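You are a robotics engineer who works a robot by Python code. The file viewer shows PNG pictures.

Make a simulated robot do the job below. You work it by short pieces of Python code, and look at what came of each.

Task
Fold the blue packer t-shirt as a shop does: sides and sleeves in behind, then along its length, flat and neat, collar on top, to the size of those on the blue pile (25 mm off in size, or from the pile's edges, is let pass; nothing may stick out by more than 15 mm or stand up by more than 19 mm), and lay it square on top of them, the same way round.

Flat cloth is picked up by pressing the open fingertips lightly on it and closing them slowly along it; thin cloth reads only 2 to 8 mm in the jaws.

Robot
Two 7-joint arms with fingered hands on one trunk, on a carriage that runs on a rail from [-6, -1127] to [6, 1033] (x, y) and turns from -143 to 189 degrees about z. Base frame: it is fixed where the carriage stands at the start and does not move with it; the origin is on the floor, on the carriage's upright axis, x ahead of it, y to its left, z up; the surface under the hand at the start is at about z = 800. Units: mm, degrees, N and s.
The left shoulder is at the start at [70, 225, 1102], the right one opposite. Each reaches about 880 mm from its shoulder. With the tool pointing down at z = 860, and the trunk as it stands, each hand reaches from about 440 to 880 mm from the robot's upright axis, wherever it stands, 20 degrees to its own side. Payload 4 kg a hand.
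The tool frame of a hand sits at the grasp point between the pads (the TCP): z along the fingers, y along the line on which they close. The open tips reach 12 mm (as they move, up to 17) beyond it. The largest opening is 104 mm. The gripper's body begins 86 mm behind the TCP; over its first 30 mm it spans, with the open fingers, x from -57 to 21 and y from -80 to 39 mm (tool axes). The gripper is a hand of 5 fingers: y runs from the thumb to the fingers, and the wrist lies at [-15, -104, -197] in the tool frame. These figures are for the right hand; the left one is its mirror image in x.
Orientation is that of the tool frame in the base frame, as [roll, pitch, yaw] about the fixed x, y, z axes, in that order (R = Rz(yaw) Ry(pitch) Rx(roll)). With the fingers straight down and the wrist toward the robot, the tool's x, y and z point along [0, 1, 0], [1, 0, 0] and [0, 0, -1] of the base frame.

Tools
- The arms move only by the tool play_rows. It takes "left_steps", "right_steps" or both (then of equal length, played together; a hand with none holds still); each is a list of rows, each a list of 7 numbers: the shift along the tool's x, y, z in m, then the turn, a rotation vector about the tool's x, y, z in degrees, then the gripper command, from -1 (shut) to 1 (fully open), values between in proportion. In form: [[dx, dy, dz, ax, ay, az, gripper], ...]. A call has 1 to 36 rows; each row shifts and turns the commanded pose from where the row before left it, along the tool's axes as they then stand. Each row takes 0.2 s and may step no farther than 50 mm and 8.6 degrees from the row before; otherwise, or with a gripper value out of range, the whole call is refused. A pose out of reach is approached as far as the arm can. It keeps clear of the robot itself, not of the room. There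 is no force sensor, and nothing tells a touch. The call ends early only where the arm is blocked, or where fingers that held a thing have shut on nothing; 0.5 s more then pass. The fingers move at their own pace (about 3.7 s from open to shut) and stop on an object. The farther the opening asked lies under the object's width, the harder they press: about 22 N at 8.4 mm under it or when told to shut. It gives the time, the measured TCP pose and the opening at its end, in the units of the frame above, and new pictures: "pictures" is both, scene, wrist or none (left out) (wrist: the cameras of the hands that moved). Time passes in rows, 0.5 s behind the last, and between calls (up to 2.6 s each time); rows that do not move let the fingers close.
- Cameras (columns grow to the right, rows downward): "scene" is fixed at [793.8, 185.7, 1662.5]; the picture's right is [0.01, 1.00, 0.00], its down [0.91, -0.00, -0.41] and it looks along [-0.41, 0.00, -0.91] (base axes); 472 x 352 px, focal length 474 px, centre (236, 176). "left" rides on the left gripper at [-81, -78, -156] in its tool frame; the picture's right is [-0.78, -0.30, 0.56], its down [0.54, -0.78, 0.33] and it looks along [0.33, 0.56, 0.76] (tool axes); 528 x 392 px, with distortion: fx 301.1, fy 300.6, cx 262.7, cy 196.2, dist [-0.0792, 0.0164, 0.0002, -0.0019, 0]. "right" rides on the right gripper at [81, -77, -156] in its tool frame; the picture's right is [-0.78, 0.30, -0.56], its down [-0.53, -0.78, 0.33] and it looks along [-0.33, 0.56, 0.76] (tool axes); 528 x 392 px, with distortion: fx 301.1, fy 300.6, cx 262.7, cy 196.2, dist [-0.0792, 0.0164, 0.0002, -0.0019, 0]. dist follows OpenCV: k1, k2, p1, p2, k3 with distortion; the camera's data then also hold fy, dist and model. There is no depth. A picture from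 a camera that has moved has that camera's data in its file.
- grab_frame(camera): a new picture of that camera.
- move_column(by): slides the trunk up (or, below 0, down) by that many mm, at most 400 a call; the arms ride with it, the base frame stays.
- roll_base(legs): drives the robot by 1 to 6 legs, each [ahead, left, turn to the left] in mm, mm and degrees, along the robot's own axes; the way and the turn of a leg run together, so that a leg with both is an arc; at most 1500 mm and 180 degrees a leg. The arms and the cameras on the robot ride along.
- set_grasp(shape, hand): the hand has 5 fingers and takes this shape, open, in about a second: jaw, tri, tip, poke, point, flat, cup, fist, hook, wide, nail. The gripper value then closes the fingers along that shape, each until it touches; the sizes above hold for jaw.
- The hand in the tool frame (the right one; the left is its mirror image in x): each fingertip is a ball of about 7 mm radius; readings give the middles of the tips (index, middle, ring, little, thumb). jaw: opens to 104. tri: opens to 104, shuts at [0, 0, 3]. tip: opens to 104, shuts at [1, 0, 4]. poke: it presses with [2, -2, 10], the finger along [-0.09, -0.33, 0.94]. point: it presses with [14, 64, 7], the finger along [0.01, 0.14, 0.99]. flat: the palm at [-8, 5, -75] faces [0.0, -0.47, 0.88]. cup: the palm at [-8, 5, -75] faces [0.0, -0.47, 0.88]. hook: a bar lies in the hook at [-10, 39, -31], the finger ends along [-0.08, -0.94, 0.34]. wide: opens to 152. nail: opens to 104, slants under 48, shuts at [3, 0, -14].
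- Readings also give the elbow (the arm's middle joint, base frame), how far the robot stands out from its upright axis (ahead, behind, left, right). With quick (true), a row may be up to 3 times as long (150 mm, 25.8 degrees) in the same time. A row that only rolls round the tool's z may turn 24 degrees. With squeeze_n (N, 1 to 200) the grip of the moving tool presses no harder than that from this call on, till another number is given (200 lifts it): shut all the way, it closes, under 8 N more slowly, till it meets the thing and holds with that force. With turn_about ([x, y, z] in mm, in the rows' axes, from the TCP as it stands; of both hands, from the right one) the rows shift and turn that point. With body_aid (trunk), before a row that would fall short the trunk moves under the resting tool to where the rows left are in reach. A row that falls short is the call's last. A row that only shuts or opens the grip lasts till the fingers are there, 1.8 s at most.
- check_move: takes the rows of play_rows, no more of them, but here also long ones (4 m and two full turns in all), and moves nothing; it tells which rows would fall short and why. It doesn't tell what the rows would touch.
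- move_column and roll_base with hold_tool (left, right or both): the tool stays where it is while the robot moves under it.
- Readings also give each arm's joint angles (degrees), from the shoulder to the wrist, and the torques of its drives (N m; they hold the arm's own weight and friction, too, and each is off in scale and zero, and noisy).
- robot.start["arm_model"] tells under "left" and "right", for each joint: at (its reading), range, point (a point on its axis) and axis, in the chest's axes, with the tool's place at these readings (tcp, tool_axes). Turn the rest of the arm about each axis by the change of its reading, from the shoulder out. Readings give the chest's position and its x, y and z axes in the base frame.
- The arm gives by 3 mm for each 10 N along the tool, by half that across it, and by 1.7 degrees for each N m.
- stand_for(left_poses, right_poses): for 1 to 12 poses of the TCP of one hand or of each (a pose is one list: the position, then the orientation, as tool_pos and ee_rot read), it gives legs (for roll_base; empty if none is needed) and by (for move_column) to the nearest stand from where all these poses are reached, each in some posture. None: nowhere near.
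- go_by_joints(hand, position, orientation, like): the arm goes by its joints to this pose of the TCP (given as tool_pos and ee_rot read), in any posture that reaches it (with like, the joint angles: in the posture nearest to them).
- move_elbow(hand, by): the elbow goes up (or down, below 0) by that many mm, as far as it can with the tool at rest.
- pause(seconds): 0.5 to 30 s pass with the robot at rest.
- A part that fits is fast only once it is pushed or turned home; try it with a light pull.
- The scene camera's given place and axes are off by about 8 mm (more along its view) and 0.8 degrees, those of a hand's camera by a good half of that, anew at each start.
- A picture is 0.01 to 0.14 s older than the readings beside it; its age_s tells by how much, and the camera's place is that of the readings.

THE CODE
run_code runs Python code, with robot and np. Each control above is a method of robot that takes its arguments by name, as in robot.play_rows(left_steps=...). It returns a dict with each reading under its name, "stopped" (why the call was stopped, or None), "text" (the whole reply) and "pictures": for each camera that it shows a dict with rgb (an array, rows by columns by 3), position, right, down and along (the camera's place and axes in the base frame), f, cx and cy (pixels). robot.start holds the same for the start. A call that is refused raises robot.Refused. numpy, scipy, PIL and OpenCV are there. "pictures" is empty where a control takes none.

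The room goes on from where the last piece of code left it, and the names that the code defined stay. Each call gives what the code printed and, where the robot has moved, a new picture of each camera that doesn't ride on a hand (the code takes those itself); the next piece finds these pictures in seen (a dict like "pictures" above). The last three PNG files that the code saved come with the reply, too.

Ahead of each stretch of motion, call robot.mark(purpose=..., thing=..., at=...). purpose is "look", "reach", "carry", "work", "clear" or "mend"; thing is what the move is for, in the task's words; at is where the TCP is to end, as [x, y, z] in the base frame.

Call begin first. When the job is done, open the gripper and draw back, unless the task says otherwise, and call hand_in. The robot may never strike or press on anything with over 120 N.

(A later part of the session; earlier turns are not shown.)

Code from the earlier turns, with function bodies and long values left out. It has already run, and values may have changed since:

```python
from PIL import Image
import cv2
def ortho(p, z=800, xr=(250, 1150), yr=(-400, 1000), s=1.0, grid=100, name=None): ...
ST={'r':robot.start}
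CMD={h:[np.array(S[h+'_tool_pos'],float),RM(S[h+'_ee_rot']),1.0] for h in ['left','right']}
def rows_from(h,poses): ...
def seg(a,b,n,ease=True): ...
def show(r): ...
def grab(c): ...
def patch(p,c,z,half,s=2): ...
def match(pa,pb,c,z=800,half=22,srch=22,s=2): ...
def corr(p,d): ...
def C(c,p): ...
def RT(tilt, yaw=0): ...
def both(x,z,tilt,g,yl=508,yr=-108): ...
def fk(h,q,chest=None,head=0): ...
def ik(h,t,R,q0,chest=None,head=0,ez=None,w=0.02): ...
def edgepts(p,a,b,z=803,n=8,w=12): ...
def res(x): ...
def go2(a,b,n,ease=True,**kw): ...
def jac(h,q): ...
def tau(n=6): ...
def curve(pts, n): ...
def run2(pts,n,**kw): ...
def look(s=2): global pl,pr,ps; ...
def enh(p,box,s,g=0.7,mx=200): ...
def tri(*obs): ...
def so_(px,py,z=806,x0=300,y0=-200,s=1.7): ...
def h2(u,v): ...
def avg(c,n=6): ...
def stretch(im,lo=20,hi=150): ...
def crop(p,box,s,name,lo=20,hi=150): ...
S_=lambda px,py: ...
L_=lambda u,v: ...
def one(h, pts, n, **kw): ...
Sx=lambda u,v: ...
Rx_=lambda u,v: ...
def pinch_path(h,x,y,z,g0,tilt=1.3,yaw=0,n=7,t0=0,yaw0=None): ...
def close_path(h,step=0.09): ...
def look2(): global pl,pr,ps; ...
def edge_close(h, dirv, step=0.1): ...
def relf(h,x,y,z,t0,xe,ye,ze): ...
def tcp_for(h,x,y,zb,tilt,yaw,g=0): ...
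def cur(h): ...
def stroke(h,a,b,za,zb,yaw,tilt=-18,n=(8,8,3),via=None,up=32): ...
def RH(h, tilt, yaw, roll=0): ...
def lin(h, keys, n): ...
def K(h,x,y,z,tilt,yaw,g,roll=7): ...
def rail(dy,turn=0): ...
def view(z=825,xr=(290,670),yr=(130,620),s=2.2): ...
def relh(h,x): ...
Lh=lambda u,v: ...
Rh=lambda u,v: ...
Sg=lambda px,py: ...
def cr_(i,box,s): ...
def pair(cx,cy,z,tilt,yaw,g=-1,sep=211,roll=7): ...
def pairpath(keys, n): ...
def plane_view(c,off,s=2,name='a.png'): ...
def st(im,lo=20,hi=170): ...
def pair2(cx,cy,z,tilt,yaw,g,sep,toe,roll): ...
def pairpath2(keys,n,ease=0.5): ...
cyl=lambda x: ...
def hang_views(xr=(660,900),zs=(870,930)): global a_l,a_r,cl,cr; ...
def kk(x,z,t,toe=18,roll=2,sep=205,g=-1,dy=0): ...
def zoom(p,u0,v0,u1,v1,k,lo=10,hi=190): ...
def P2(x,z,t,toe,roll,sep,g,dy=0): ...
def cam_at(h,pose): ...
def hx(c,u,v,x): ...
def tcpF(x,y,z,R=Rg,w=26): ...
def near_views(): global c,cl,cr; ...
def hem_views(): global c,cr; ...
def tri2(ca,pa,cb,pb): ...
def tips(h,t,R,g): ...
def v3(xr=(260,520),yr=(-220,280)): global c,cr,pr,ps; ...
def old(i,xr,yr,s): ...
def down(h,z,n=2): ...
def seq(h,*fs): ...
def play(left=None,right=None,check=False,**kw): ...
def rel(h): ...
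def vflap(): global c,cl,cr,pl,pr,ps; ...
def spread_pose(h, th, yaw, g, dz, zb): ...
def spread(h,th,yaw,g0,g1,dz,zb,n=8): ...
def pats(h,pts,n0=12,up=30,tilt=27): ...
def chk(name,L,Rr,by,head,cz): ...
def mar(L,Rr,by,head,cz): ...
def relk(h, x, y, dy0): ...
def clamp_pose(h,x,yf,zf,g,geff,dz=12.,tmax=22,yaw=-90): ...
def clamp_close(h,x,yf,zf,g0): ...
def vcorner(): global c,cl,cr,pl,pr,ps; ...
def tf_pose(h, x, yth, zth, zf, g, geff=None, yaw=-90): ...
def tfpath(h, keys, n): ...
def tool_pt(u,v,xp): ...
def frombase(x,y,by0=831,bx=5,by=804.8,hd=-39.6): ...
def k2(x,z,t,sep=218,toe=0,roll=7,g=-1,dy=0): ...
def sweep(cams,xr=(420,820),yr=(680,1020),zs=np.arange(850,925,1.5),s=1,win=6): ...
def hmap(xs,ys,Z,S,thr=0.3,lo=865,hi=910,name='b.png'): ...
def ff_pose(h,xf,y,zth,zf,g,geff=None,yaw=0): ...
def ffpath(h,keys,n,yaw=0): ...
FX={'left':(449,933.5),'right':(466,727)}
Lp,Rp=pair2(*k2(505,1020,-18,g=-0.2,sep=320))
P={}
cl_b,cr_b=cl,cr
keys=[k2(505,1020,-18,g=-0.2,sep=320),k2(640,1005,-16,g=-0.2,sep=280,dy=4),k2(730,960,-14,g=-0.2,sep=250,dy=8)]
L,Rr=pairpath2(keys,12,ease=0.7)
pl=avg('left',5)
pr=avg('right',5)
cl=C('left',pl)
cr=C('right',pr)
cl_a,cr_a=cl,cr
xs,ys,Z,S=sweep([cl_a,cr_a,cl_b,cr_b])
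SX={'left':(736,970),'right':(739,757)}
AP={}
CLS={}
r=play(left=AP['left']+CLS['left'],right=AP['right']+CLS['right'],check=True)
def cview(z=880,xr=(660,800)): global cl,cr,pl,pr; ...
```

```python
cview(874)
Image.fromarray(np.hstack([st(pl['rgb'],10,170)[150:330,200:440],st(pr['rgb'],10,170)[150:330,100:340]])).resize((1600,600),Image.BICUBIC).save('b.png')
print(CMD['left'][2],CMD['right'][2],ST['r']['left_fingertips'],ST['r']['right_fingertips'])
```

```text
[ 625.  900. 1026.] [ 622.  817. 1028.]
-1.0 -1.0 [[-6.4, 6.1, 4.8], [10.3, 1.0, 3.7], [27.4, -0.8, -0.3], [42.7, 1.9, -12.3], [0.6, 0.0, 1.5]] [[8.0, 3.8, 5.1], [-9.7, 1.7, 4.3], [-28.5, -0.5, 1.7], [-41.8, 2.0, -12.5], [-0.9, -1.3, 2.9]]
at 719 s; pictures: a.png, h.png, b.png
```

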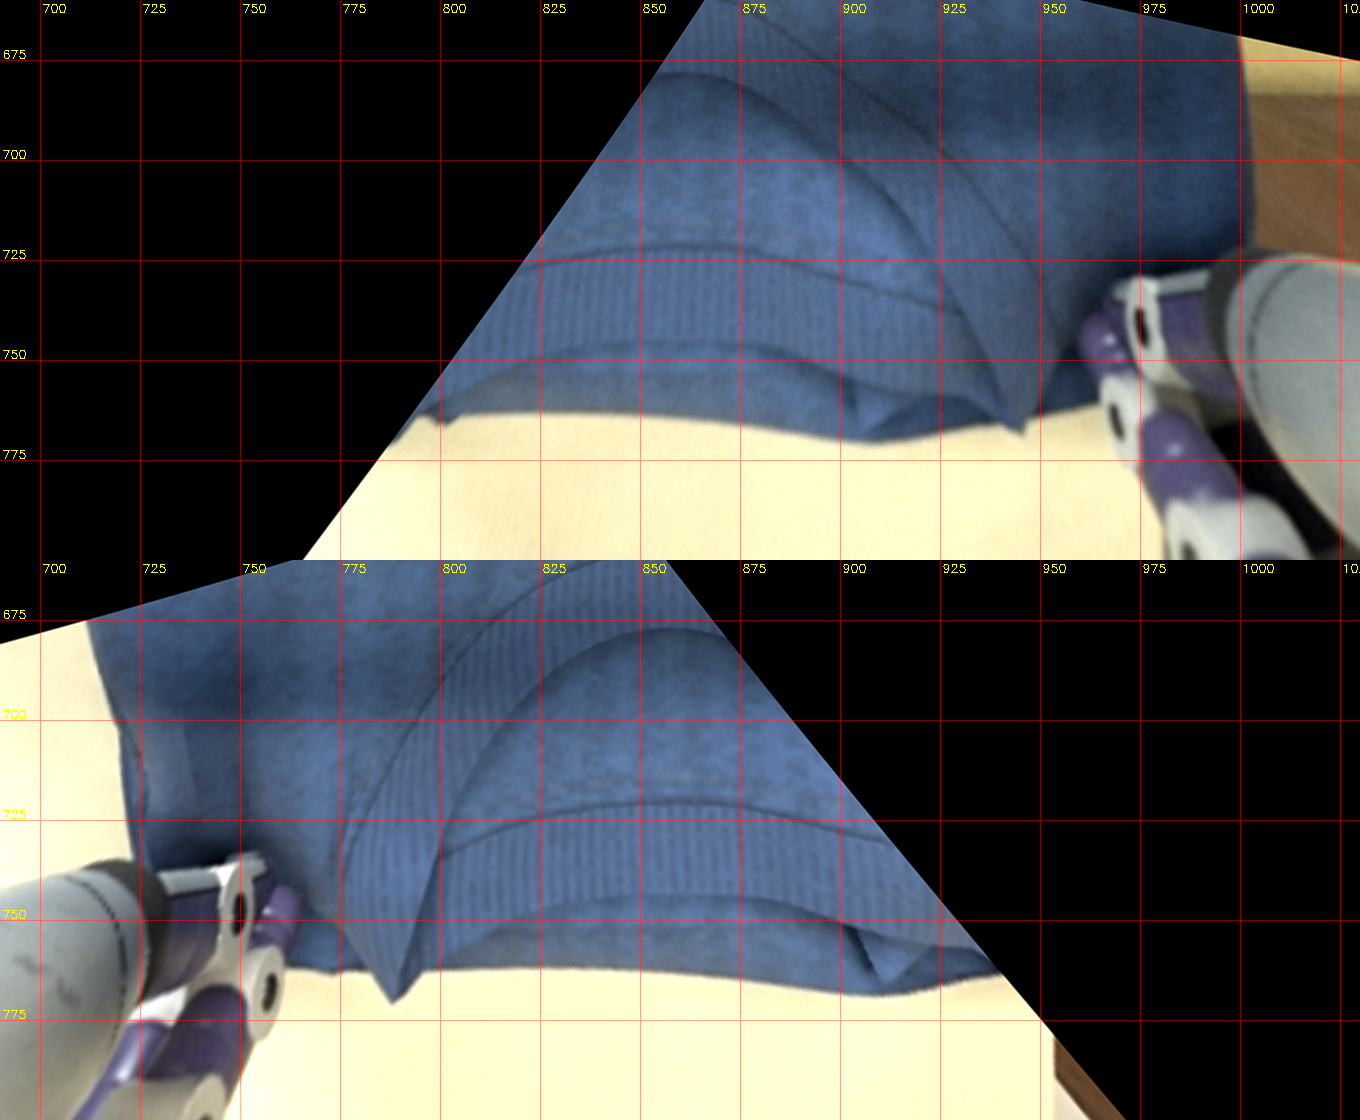

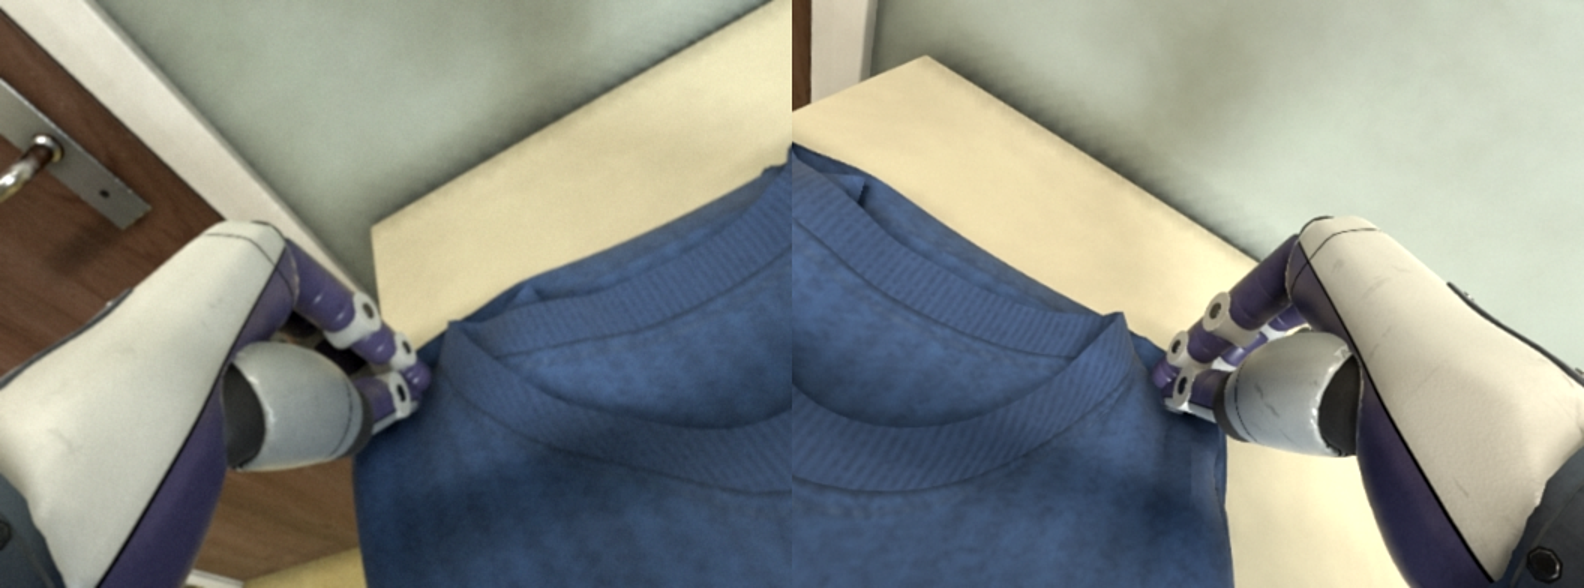

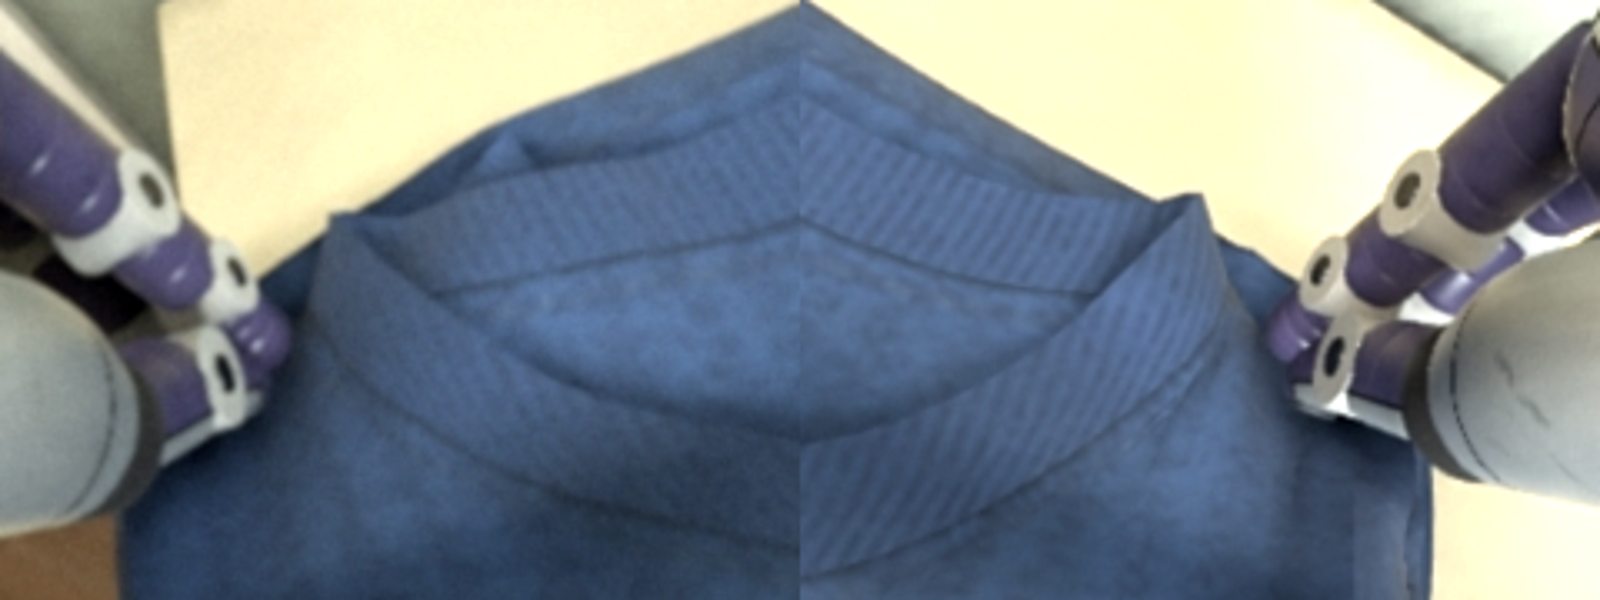

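```python
AP={};CLS={}
for h in SX:
    xe,y=SX[h]
    k0=[xe+15,y,896,893,-0.4]
    a=ff_pose(h,*k0,yaw=2); t,R,g=CMD[h]
    AP[h]=lin(h,[(t+[0,0,12],R,-0.7),a],7)
    CLS[h]=ffpath(h,[k0,[xe+14,y,875,871.5,-0.42],[xe+7,y,874.5,871.5,-0.68],[xe+3,y,875,872.5,-0.86]],14,yaw=2)
    t,R,g=CLS[h][-1]; CLS[h]+=[(t+np.array([0.3*i,0,0.8*i]),R,-1.0) for i in range(1,4)]
    for t,R,g in CLS[h][::2]: print(h,np.round(t,1),round(g,2),np.round(tips(h,t,R,g)[[0,1,2,4]],0).tolist())
r=play(left=AP['left']+CLS['left'],right=AP['right']+CLS['right'],check=True); print(r['text'][:40])
if r['text'].startswith('every'):
    robot.mark(purpose='mend',thing='blue packer t-shirt, shoulders',at=[729,971,878])
    try: r=play(left=AP['left']+CLS['left'],right=AP['right']+CLS['right'])
    except RuntimeError as e: print(e)
    cview(874)
else: print(r['text'][:700])
```

```text
left [728.6 969.4 892.6] -0.4 [[751.0, 964.0, 889.0], [750.0, 980.0, 886.0], [751.0, 997.0, 888.0], [705.0, 968.0, 891.0]]
left [728.5 969.4 883.7] -0.41 [[751.0, 964.0, 880.0], [750.0, 980.0, 877.0], [751.0, 997.0, 879.0], [705.0, 968.0, 882.0]]
left [728.3 969.4 877.9] -0.42 [[750.0, 964.0, 874.0], [750.0, 980.0, 871.0], [750.0, 997.0, 873.0], [705.0, 968.0, 876.0]]
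left [728.  969.4 876.4] -0.48 [[749.0, 964.0, 872.0], [748.0, 980.0, 870.0], [749.0, 997.0, 872.0], [706.0, 968.0, 875.0]]
left [727.8 969.6 876.3] -0.62 [[745.0, 964.0, 872.0], [744.0, 980.0, 870.0], [745.0, 997.0, 872.0], [710.0, 969.0, 874.0]]
left [727.9 969.7 876.2] -0.74 [[742.0, 964.0, 872.0], [741.0, 980.0, 870.0], [742.0, 997.0, 872.0], [713.0, 969.0, 874.0]]
left [728.3 969.8 876.6] -0.86 [[739.0, 964.0, 873.0], [738.0, 980.0, 871.0], [739.0, 997.0, 873.0], [716.0, 969.0, 874.0]]
left [728.9 969.9 877.8] -1.0 [[736.0, 964.0, 874.0], [735.0, 980.0, 872.0], [736.0, 997.0, 874.0], [721.0, 969.0, 875.0]]
left [729.5 969.9 879.4] -1.0 [[736.0, 964.0, 876.0], [736.0, 980.0, 874.0], [736.0, 997.0, 876.0], [721.0, 969.0, 877.0]]
right [731.6 756.  892.6] -0.4 [[754.0, 763.0, 889.0], [754.0, 746.0, 886.0], [756.0, 730.0, 888.0], [708.0, 755.0, 891.0]]
right [731.5 756.  883.7] -0.41 [[753.0, 763.0, 880.0], [754.0, 746.0, 877.0], [756.0, 730.0, 879.0], [708.0, 755.0, 882.0]]
right [731.3 756.1 877.9] -0.42 [[753.0, 763.0, 874.0], [754.0, 746.0, 871.0], [755.0, 730.0, 873.0], [708.0, 755.0, 876.0]]
right [731.  756.1 876.4] -0.48 [[751.0, 763.0, 872.0], [752.0, 746.0, 870.0], [754.0, 730.0, 872.0], [709.0, 756.0, 875.0]]
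right [730.8 756.1 876.3] -0.62 [[747.0, 763.0, 872.0], [748.0, 746.0, 870.0], [750.0, 730.0, 872.0], [713.0, 756.0, 874.0]]
right [730.9 756.3 876.2] -0.74 [[744.0, 763.0, 872.0], [745.0, 746.0, 870.0], [746.0, 730.0, 872.0], [716.0, 756.0, 874.0]]
right [731.3 756.3 876.6] -0.86 [[741.0, 763.0, 873.0], [742.0, 746.0, 871.0], [744.0, 730.0, 873.0], [720.0, 756.0, 874.0]]
right [731.9 756.4 877.8] -1.0 [[738.0, 763.0, 874.0], [739.0, 746.0, 872.0], [741.0, 730.0, 874.0], [724.0, 756.0, 875.0]]
right [732.5 756.4 879.4] -1.0 [[739.0, 763.0, 876.0], [740.0, 746.0, 874.0], [741.0, 730.0, 876.0], [724.0, 756.0, 877.0]]
every row is in reach
left fingertips at the last pose, as now bent (base frame): [[735.0, 964.0, 875.0], [730.0, 980.0, 875.0], [728.0, 998.0, 876.0], [731.0, 1014.0, 886.0], [730.0, 971.0, 878.0]]
right fingertips at the last pose, as now bent (base frame): [[735.0, 764.0, 875.0], [734.0, 747.0, 874.0], [732.0, 729.0, 875.0], [737.0, 713.0, 887.0], [731.0, 756.0, 876.0]]
every row is in reach
left fingertips at
t 727.2 stopped None
left [729.4, 970.3, 879.6] [-176.3, 7.0, 92.2] w 5.8 cmd [729.5 969.9 879.4] q [68.2, 22.3, -89.8, 54.4, 56.9, -42.6, 50.4] tau [17.61, 1.48, 3.93, -0.05, -0.07, 0.42, -0.17] elb [376.0, 1161.0, 1183.0]
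right [732.2, 756.0, 879.7] [-176.4, -6.9, 92.0] w 3.9 cmd [732.5 756.4 879.4] q [72.6, 11.9, -100.4, 47.4, 64.4, -39.1, 51.2] tau [20.64, -0.28, 4.75, 0.93, -0.21, 0.38, -0.02] elb [394.0, 549.0, 1199.0]
base [5.3, 830.6, -0.1] [4.7, 826.6, 1302.9]
[ 668.  906. 1049.] [ 665.  814. 1050.]
at 732 s; pictures: scene, a.png, h.png
```

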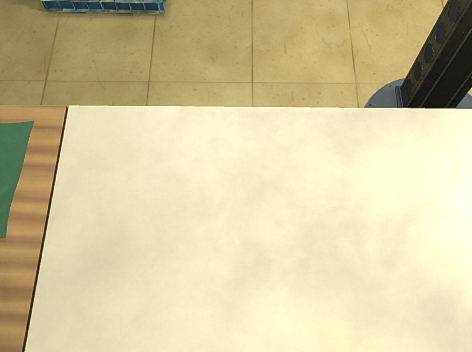

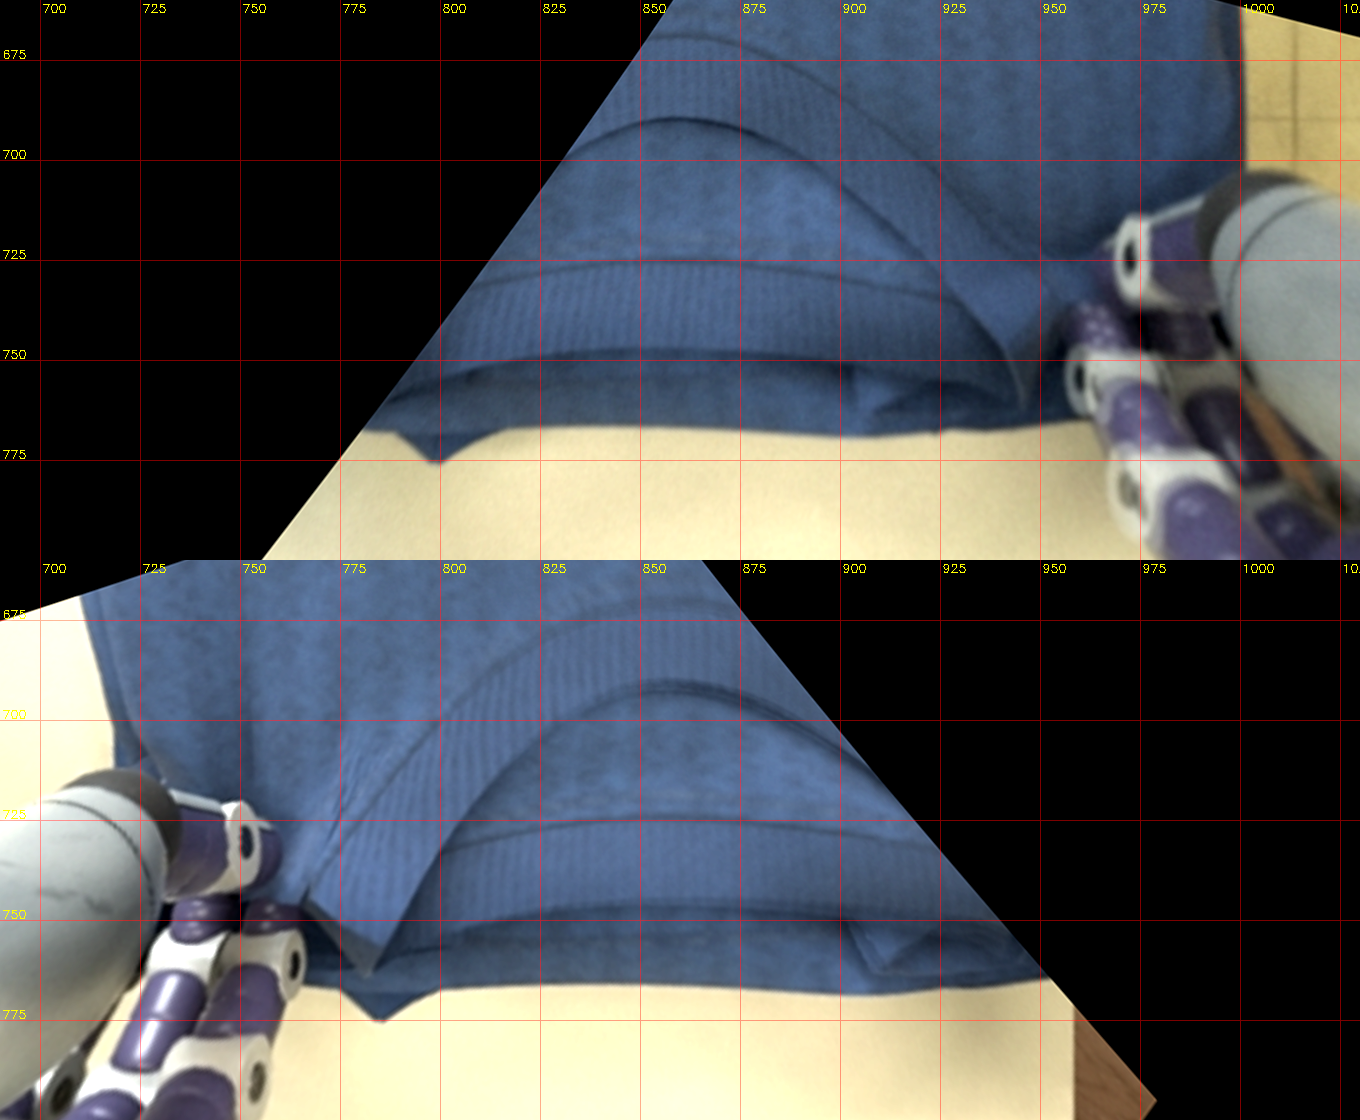

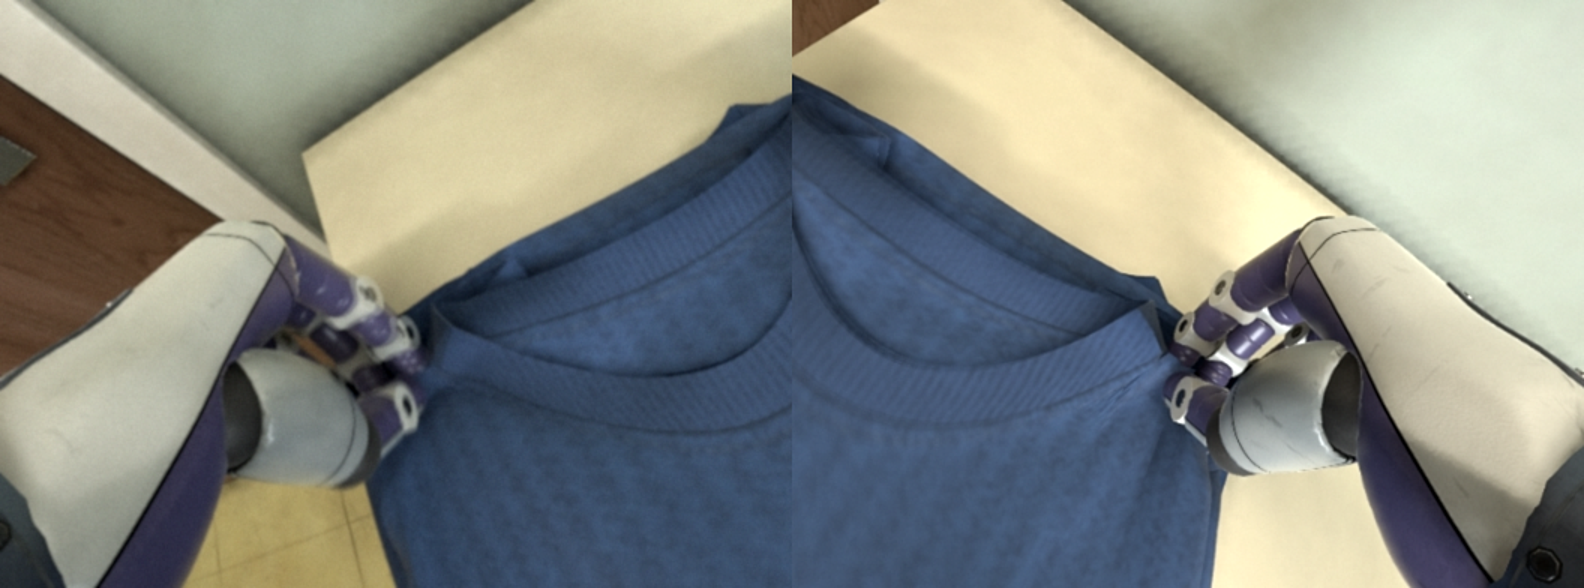

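```python
D={'left':np.array([21,-11,0.]),'right':np.array([24,-13,0.])}
P={}
for h in D:
    t,R,g=CMD[h]
    P[h]=lin(h,[(t+D[h]*0.12+[0,0,14],R,-1.0),(t+D[h]*0.7+[0,0,20],R,-1.0),(t+D[h]+[0,0,12],R,-1.0)],12)
r=play(left=P['left'],right=P['right'],check=True); print(r['text'][:40])
if r['text'].startswith('every'):
    robot.mark(purpose='work',thing='blue packer t-shirt, shoulders',at=[750,959,891])
    try: r=play(left=P['left'],right=P['right'])
    except RuntimeError as e: print(e)
    cview(874,(670,810))
else: print(r['text'][:700])
```

```text
every row is in reach
left fingertips at the last pose, as now bent (base frame): [[760.0, 949.0, 888.0], [754.0, 970.0, 887.0], [750.0, 987.0, 887.0], [753.0, 1003.0, 898.0], [755.0, 957.0, 893.0]]
right fingertips at the last pose, as now bent (base frame): [[767.0, 750.0, 887.0], [763.0, 733.0, 886.0], [761.0, 716.0, 887.0], [763.0, 701.0, 898.0], [755.0, 743.0, 891.0]]
every row is in reach
left fingertips at
t 737.9 stopped None
left [749.9, 959.4, 891.7] [-176.3, 7.0, 92.3] w 0.0 cmd [750.5 958.9 891.4] q [69.3, 17.9, -88.0, 47.3, 60.0, -43.1, 45.2] tau [18.35, 1.7, 3.61, 0.49, -0.15, 0.68, -0.07] elb [385.0, 1136.0, 1187.0]
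right [755.8, 743.6, 891.2] [-176.4, -6.9, 92.0] w 2.1 cmd [756.5 743.4 891.4] q [72.5, 9.4, -96.8, 38.7, 70.2, -39.1, 40.6] tau [21.22, -0.21, 3.63, 0.79, -0.4, 0.65, 0.05] elb [396.0, 564.0, 1199.0]
base [5.3, 830.6, -0.1] [5.0, 826.7, 1302.9]
[ 688.  895. 1061.] [ 689.  802. 1062.]
at 739 s; pictures: scene, a.png, h.png
```

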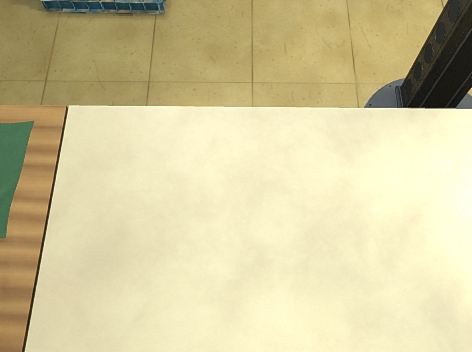

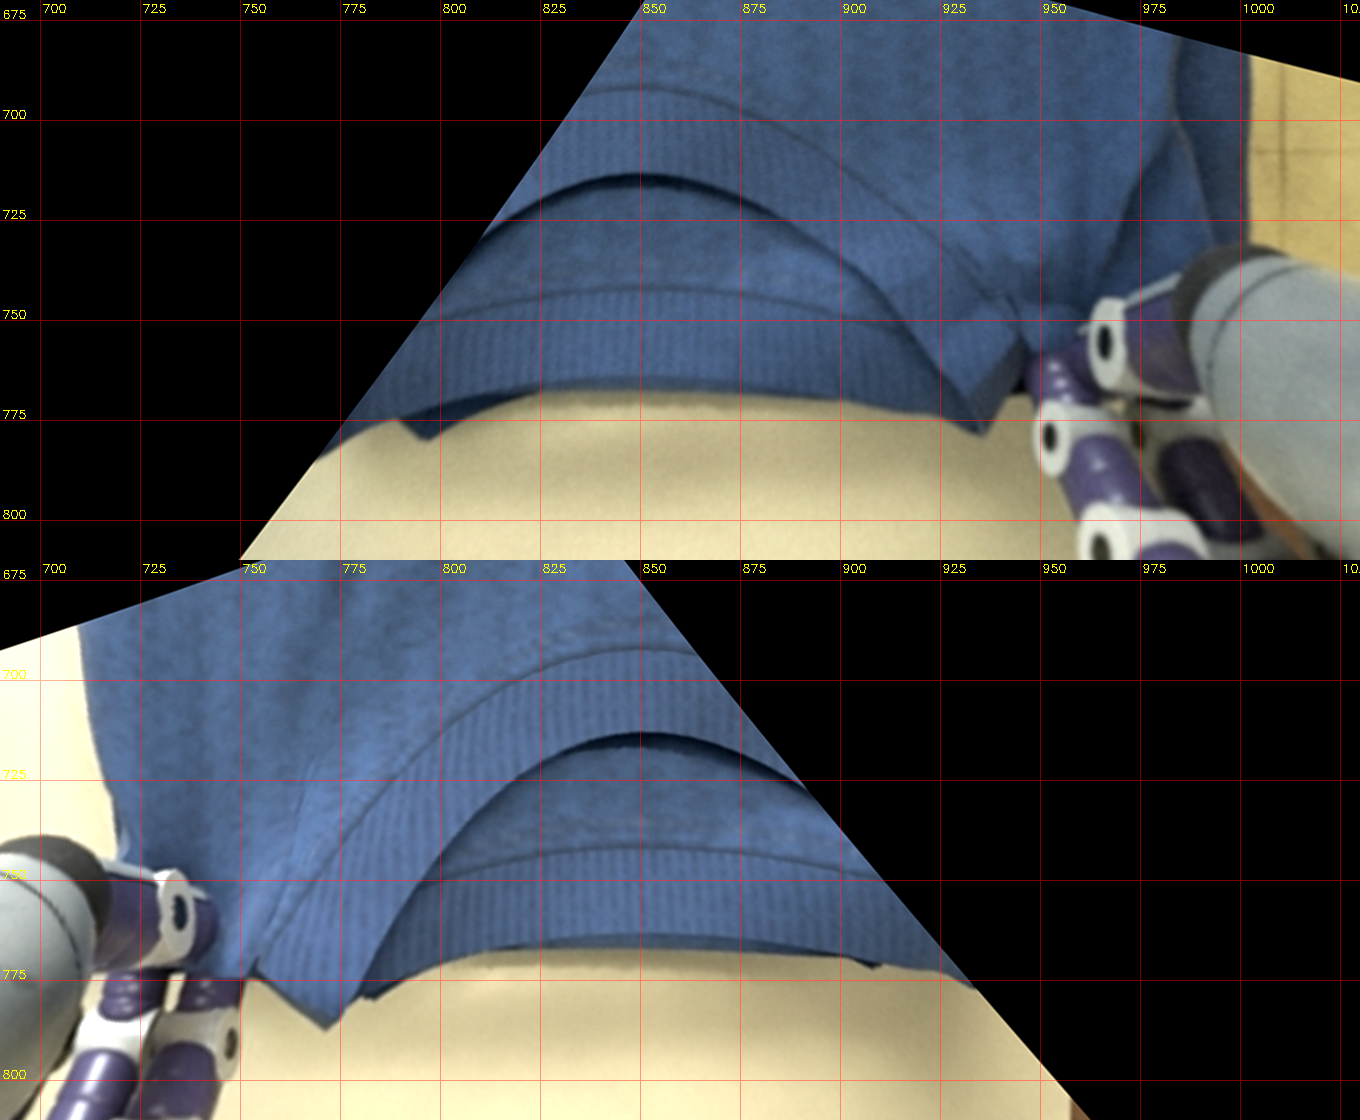

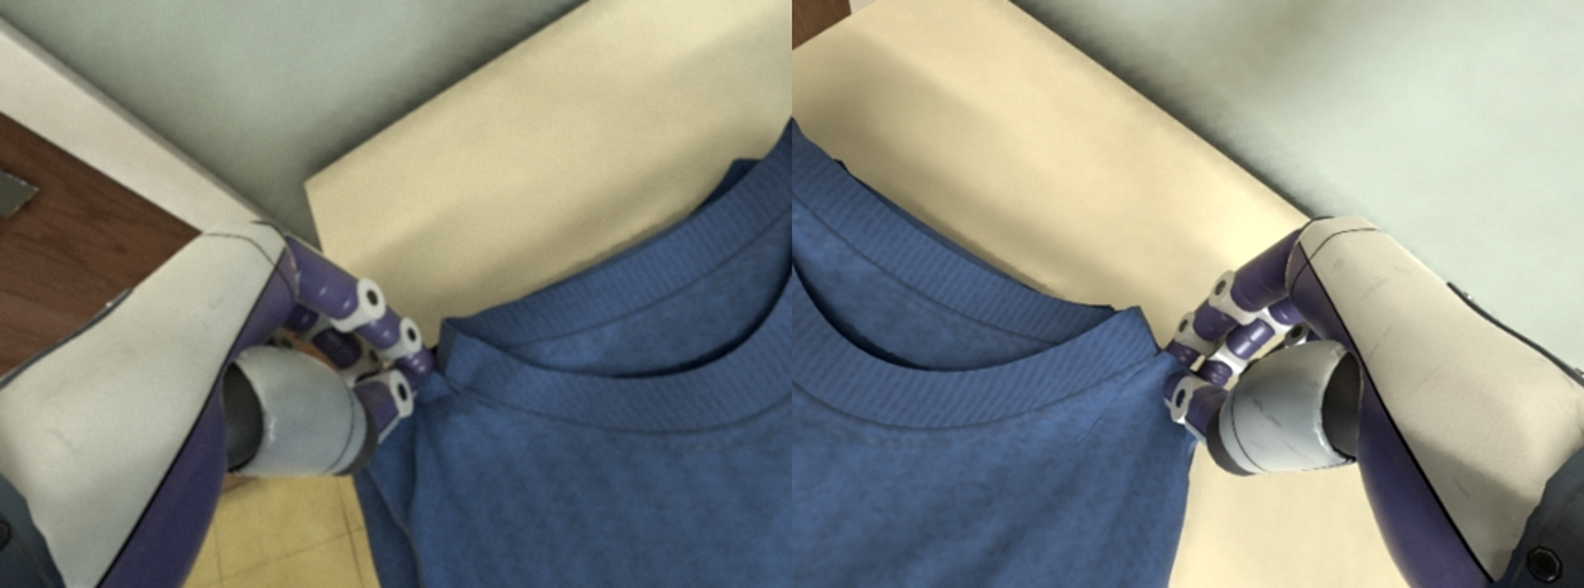

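```python
P={}
for h,dy in (('left',7),('right',5)):
    t,R,g=CMD[h]; t1=t+[3,dy,-8]
    P[h]=lin(h,[(t1,R,-1.0)],4)
    for i in range(1,7):
        gg=-1+0.5*i/6; ge=-1+0.5*(i-1)/6
        P[h].append((t1+[26*(ge+1)*0.9,0,0.3*i],R,gg))
    t2=P[h][-1][0]+[2,0,0]; P[h].append((t2,R,-0.5))
r=play(left=P['left'],right=P['right'],check=True); print(r['text'][:40])
if r['text'].startswith('every'):
    robot.mark(purpose='clear',thing='blue packer t-shirt, shoulders',at=[765,966,885])
    try: r=play(left=P['left'],right=P['right'])
    except RuntimeError as e: print(e)
    cview(874,(670,810))
else: print(r['text'][:700])
```

```text
every row is in reach
left fingertips at the last pose, as now bent (base frame): [[774.0, 956.0, 881.0], [768.0, 976.0, 882.0], [765.0, 994.0, 881.0], [767.0, 1010.0, 892.0], [769.0, 965.0, 887.0]]
right fingertips at the last pose, as now bent (base frame): [[781.0, 756.0, 881.0], [778.0, 738.0, 880.0], [776.0, 721.0, 880.0], [778.0, 706.0, 891.0], [770.0, 749.0, 885.0]]
every row is in reach
left fingertips at
t 741.6 stopped None
left [764.6, 966.7, 885.2] [-176.3, 7.1, 92.2] w 24.4 cmd [765.2 965.9 885.2] q [68.7, 14.6, -86.2, 38.7, 63.7, -41.2, 38.0] tau [18.38, 0.65, 3.14, 0.53, -0.11, 0.72, -0.08] elb [388.0, 1116.0, 1183.0]
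right [770.3, 749.3, 884.7] [-176.4, -6.9, 92.0] w 24.6 cmd [771.2 748.4 885.2] q [70.9, 2.9, -93.3, 25.7, 74.9, -38.1, 30.3] tau [21.21, -0.5, 2.26, 1.24, -0.23, 0.63, 0.04] elb [396.0, 603.0, 1191.0]
base [5.3, 830.6, -0.1] [5.2, 826.8, 1302.9]
[ 703.  903. 1054.] [ 704.  807. 1055.]
at 742 s; pictures: scene, a.png, h.png
```

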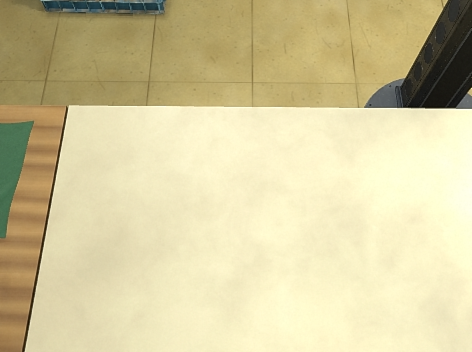

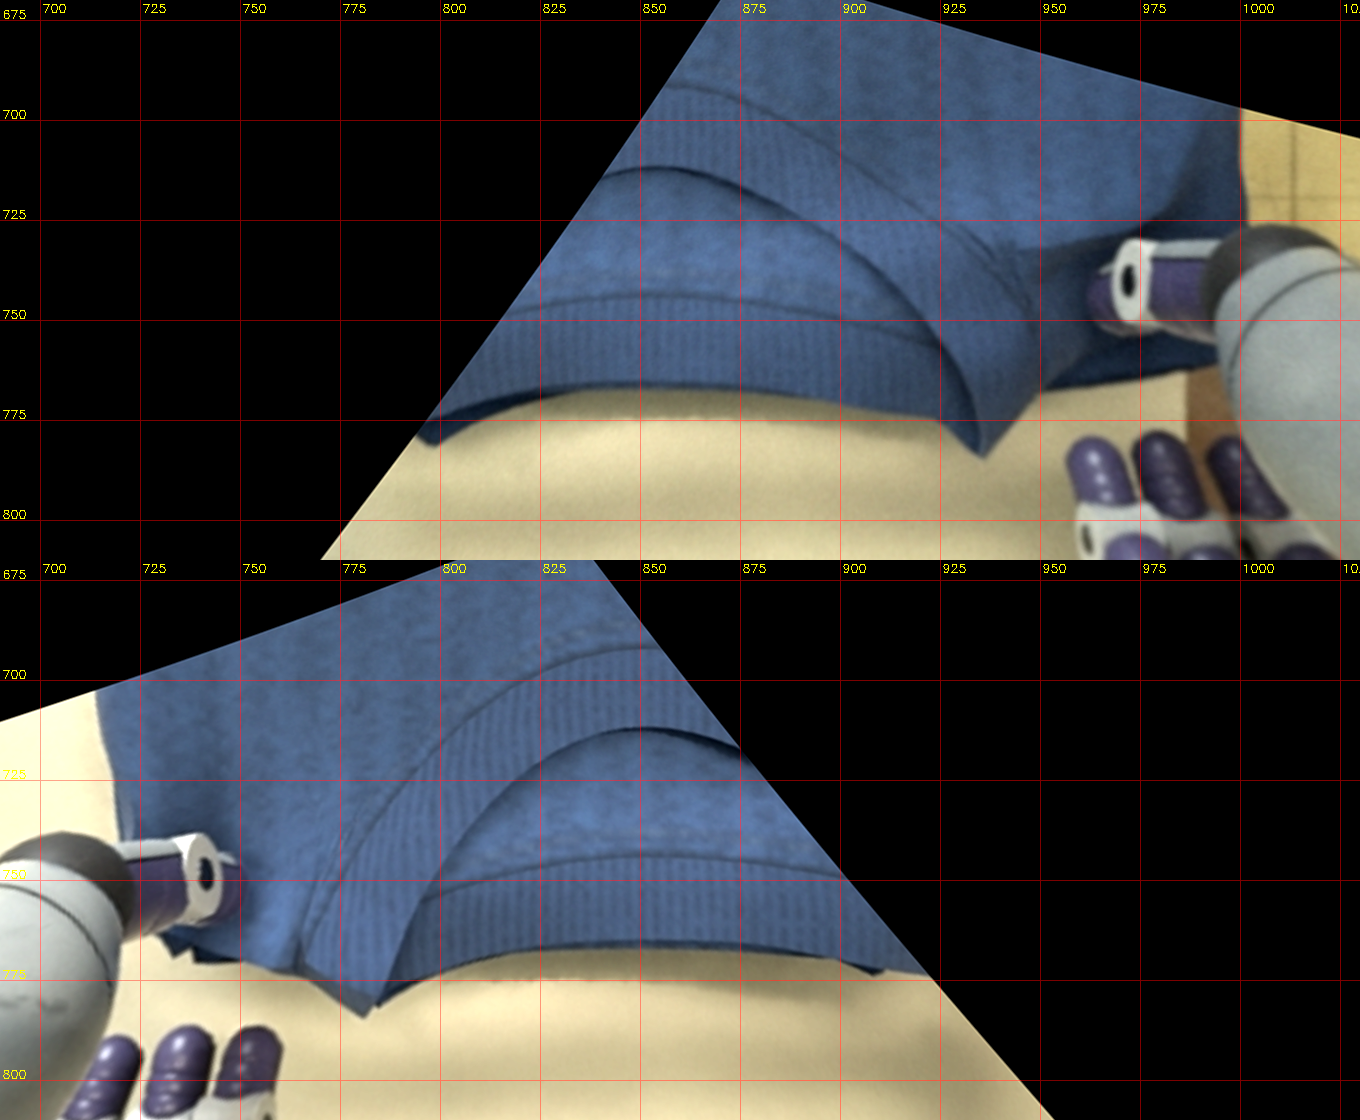

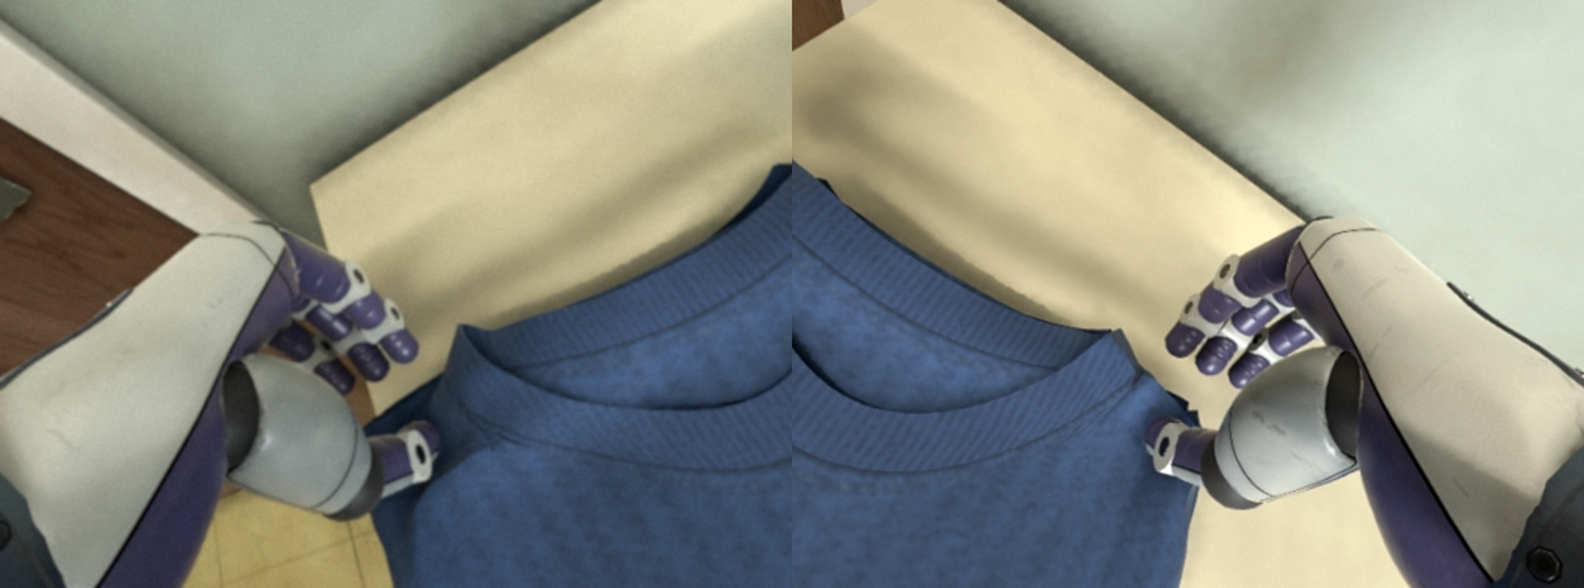

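```python
robot.mark(purpose='clear',thing='blue packer t-shirt',at=[683,990,995])
Lp,Rp=pair2(*k2(690,995,-15,g=-0.35,sep=280))
P={}
for h,e in (('left',Lp),('right',Rp)):
    t,R,g=CMD[h]; P[h]=lin(h,[(t+[-2,0,35],R,g),e],10)
r=play(left=P['left'],right=P['right'])
cl_a=C('left',avg('left',5)); cr_a=C('right',avg('right',5))
robot.mark(purpose='look',thing='blue packer t-shirt, folded end',at=[497,1002,1020])
L,Rr=pairpath2([k2(690,995,-15,g=-0.35,sep=280),k2(505,1020,-18,g=-0.35,sep=320)],9,ease=0.7)
r=play(left=L,right=Rr)
cl_b=C('left',avg('left',5)); cr_b=C('right',avg('right',5))
PILE=np.array([(441,704),(434,770),(428,880),(427,950),(435,972),(605,982),(750,988),(765,945),(782,927),(770,858),(789,790),(773,770),(762,714),(605,710)],float)
def ov(c_,z,xr,yr,s):
    im=st(ortho(c_,z,xr,yr,s,50),10,190).copy()
    cv2.polylines(im,[np.int32(np.c_[(PILE[:,1]-yr[0])*s,(PILE[:,0]-xr[0])*s])],True,(0,255,0),1); return im
Image.fromarray(np.vstack([np.hstack([ov(c_,876,(410,620),(680,1020),2.4) for c_ in (cl_b,cr_b)]),np.hstack([ov(c_,876,(600,810),(680,1020),2.4) for c_ in (cl_a,cr_a)])])).save('a.png')
Image.fromarray(np.hstack([st(cl_b['rgb'],10,200),st(cr_b['rgb'],10,200)])).resize((1584,588),Image.BICUBIC).save('h.png')
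xs,ys,Z,S=sweep([cl_a,cr_a,cl_b,cr_b]); hmap(xs,ys,Z,S,0.25)
```

```text
t 744.0 stopped None
left [683.0, 991.4, 995.0] [-165.0, 7.1, 92.9] w 32.9 cmd [683.4 990.8 995. ] q [78.6, 31.9, -86.7, 70.0, 71.4, -63.4, 45.7] tau [17.19, 1.05, 5.07, 0.09, -0.06, 0.56, -0.12] elb [370.0, 1213.0, 1245.0]
right [695.7, 711.2, 994.9] [-165.1, -7.0, 92.6] w 32.7 cmd [696.6 711.2 995. ] q [83.0, 23.5, -94.6, 62.7, 78.5, -59.1, 41.5] tau [20.13, -0.54, 6.07, 1.11, -0.09, 0.39, -0.1] elb [391.0, 483.0, 1262.0]
base [5.3, 830.6, -0.1] [5.0, 826.5, 1302.6]
t 746.4 stopped None
left [497.0, 1002.9, 1020.3] [-162.1, 6.9, 92.7] w 32.9 cmd [ 497.5 1002.1 1020. ] q [78.7, 54.1, -87.8, 115.6, 66.1, -72.8, 68.4] tau [12.48, 1.97, 5.07, 0.05, -0.08, 0.27, -0.19] elb [288.0, 1314.0, 1259.0]
right [512.3, 682.9, 1020.1] [-162.1, -7.0, 92.8] w 32.7 cmd [ 512.5  682.5 1020. ] q [87.8, 47.2, -98.5, 110.8, 70.4, -66.3, 66.4] tau [15.44, -0.37, 7.06, 0.8, -0.23, 0.2, -0.05] elb [319.0, 365.0, 1288.0]
base [5.3, 830.6, -0.1] [5.2, 826.7, 1300.2]
at 746 s; pictures: scene, a.png, h.png, b.png
```

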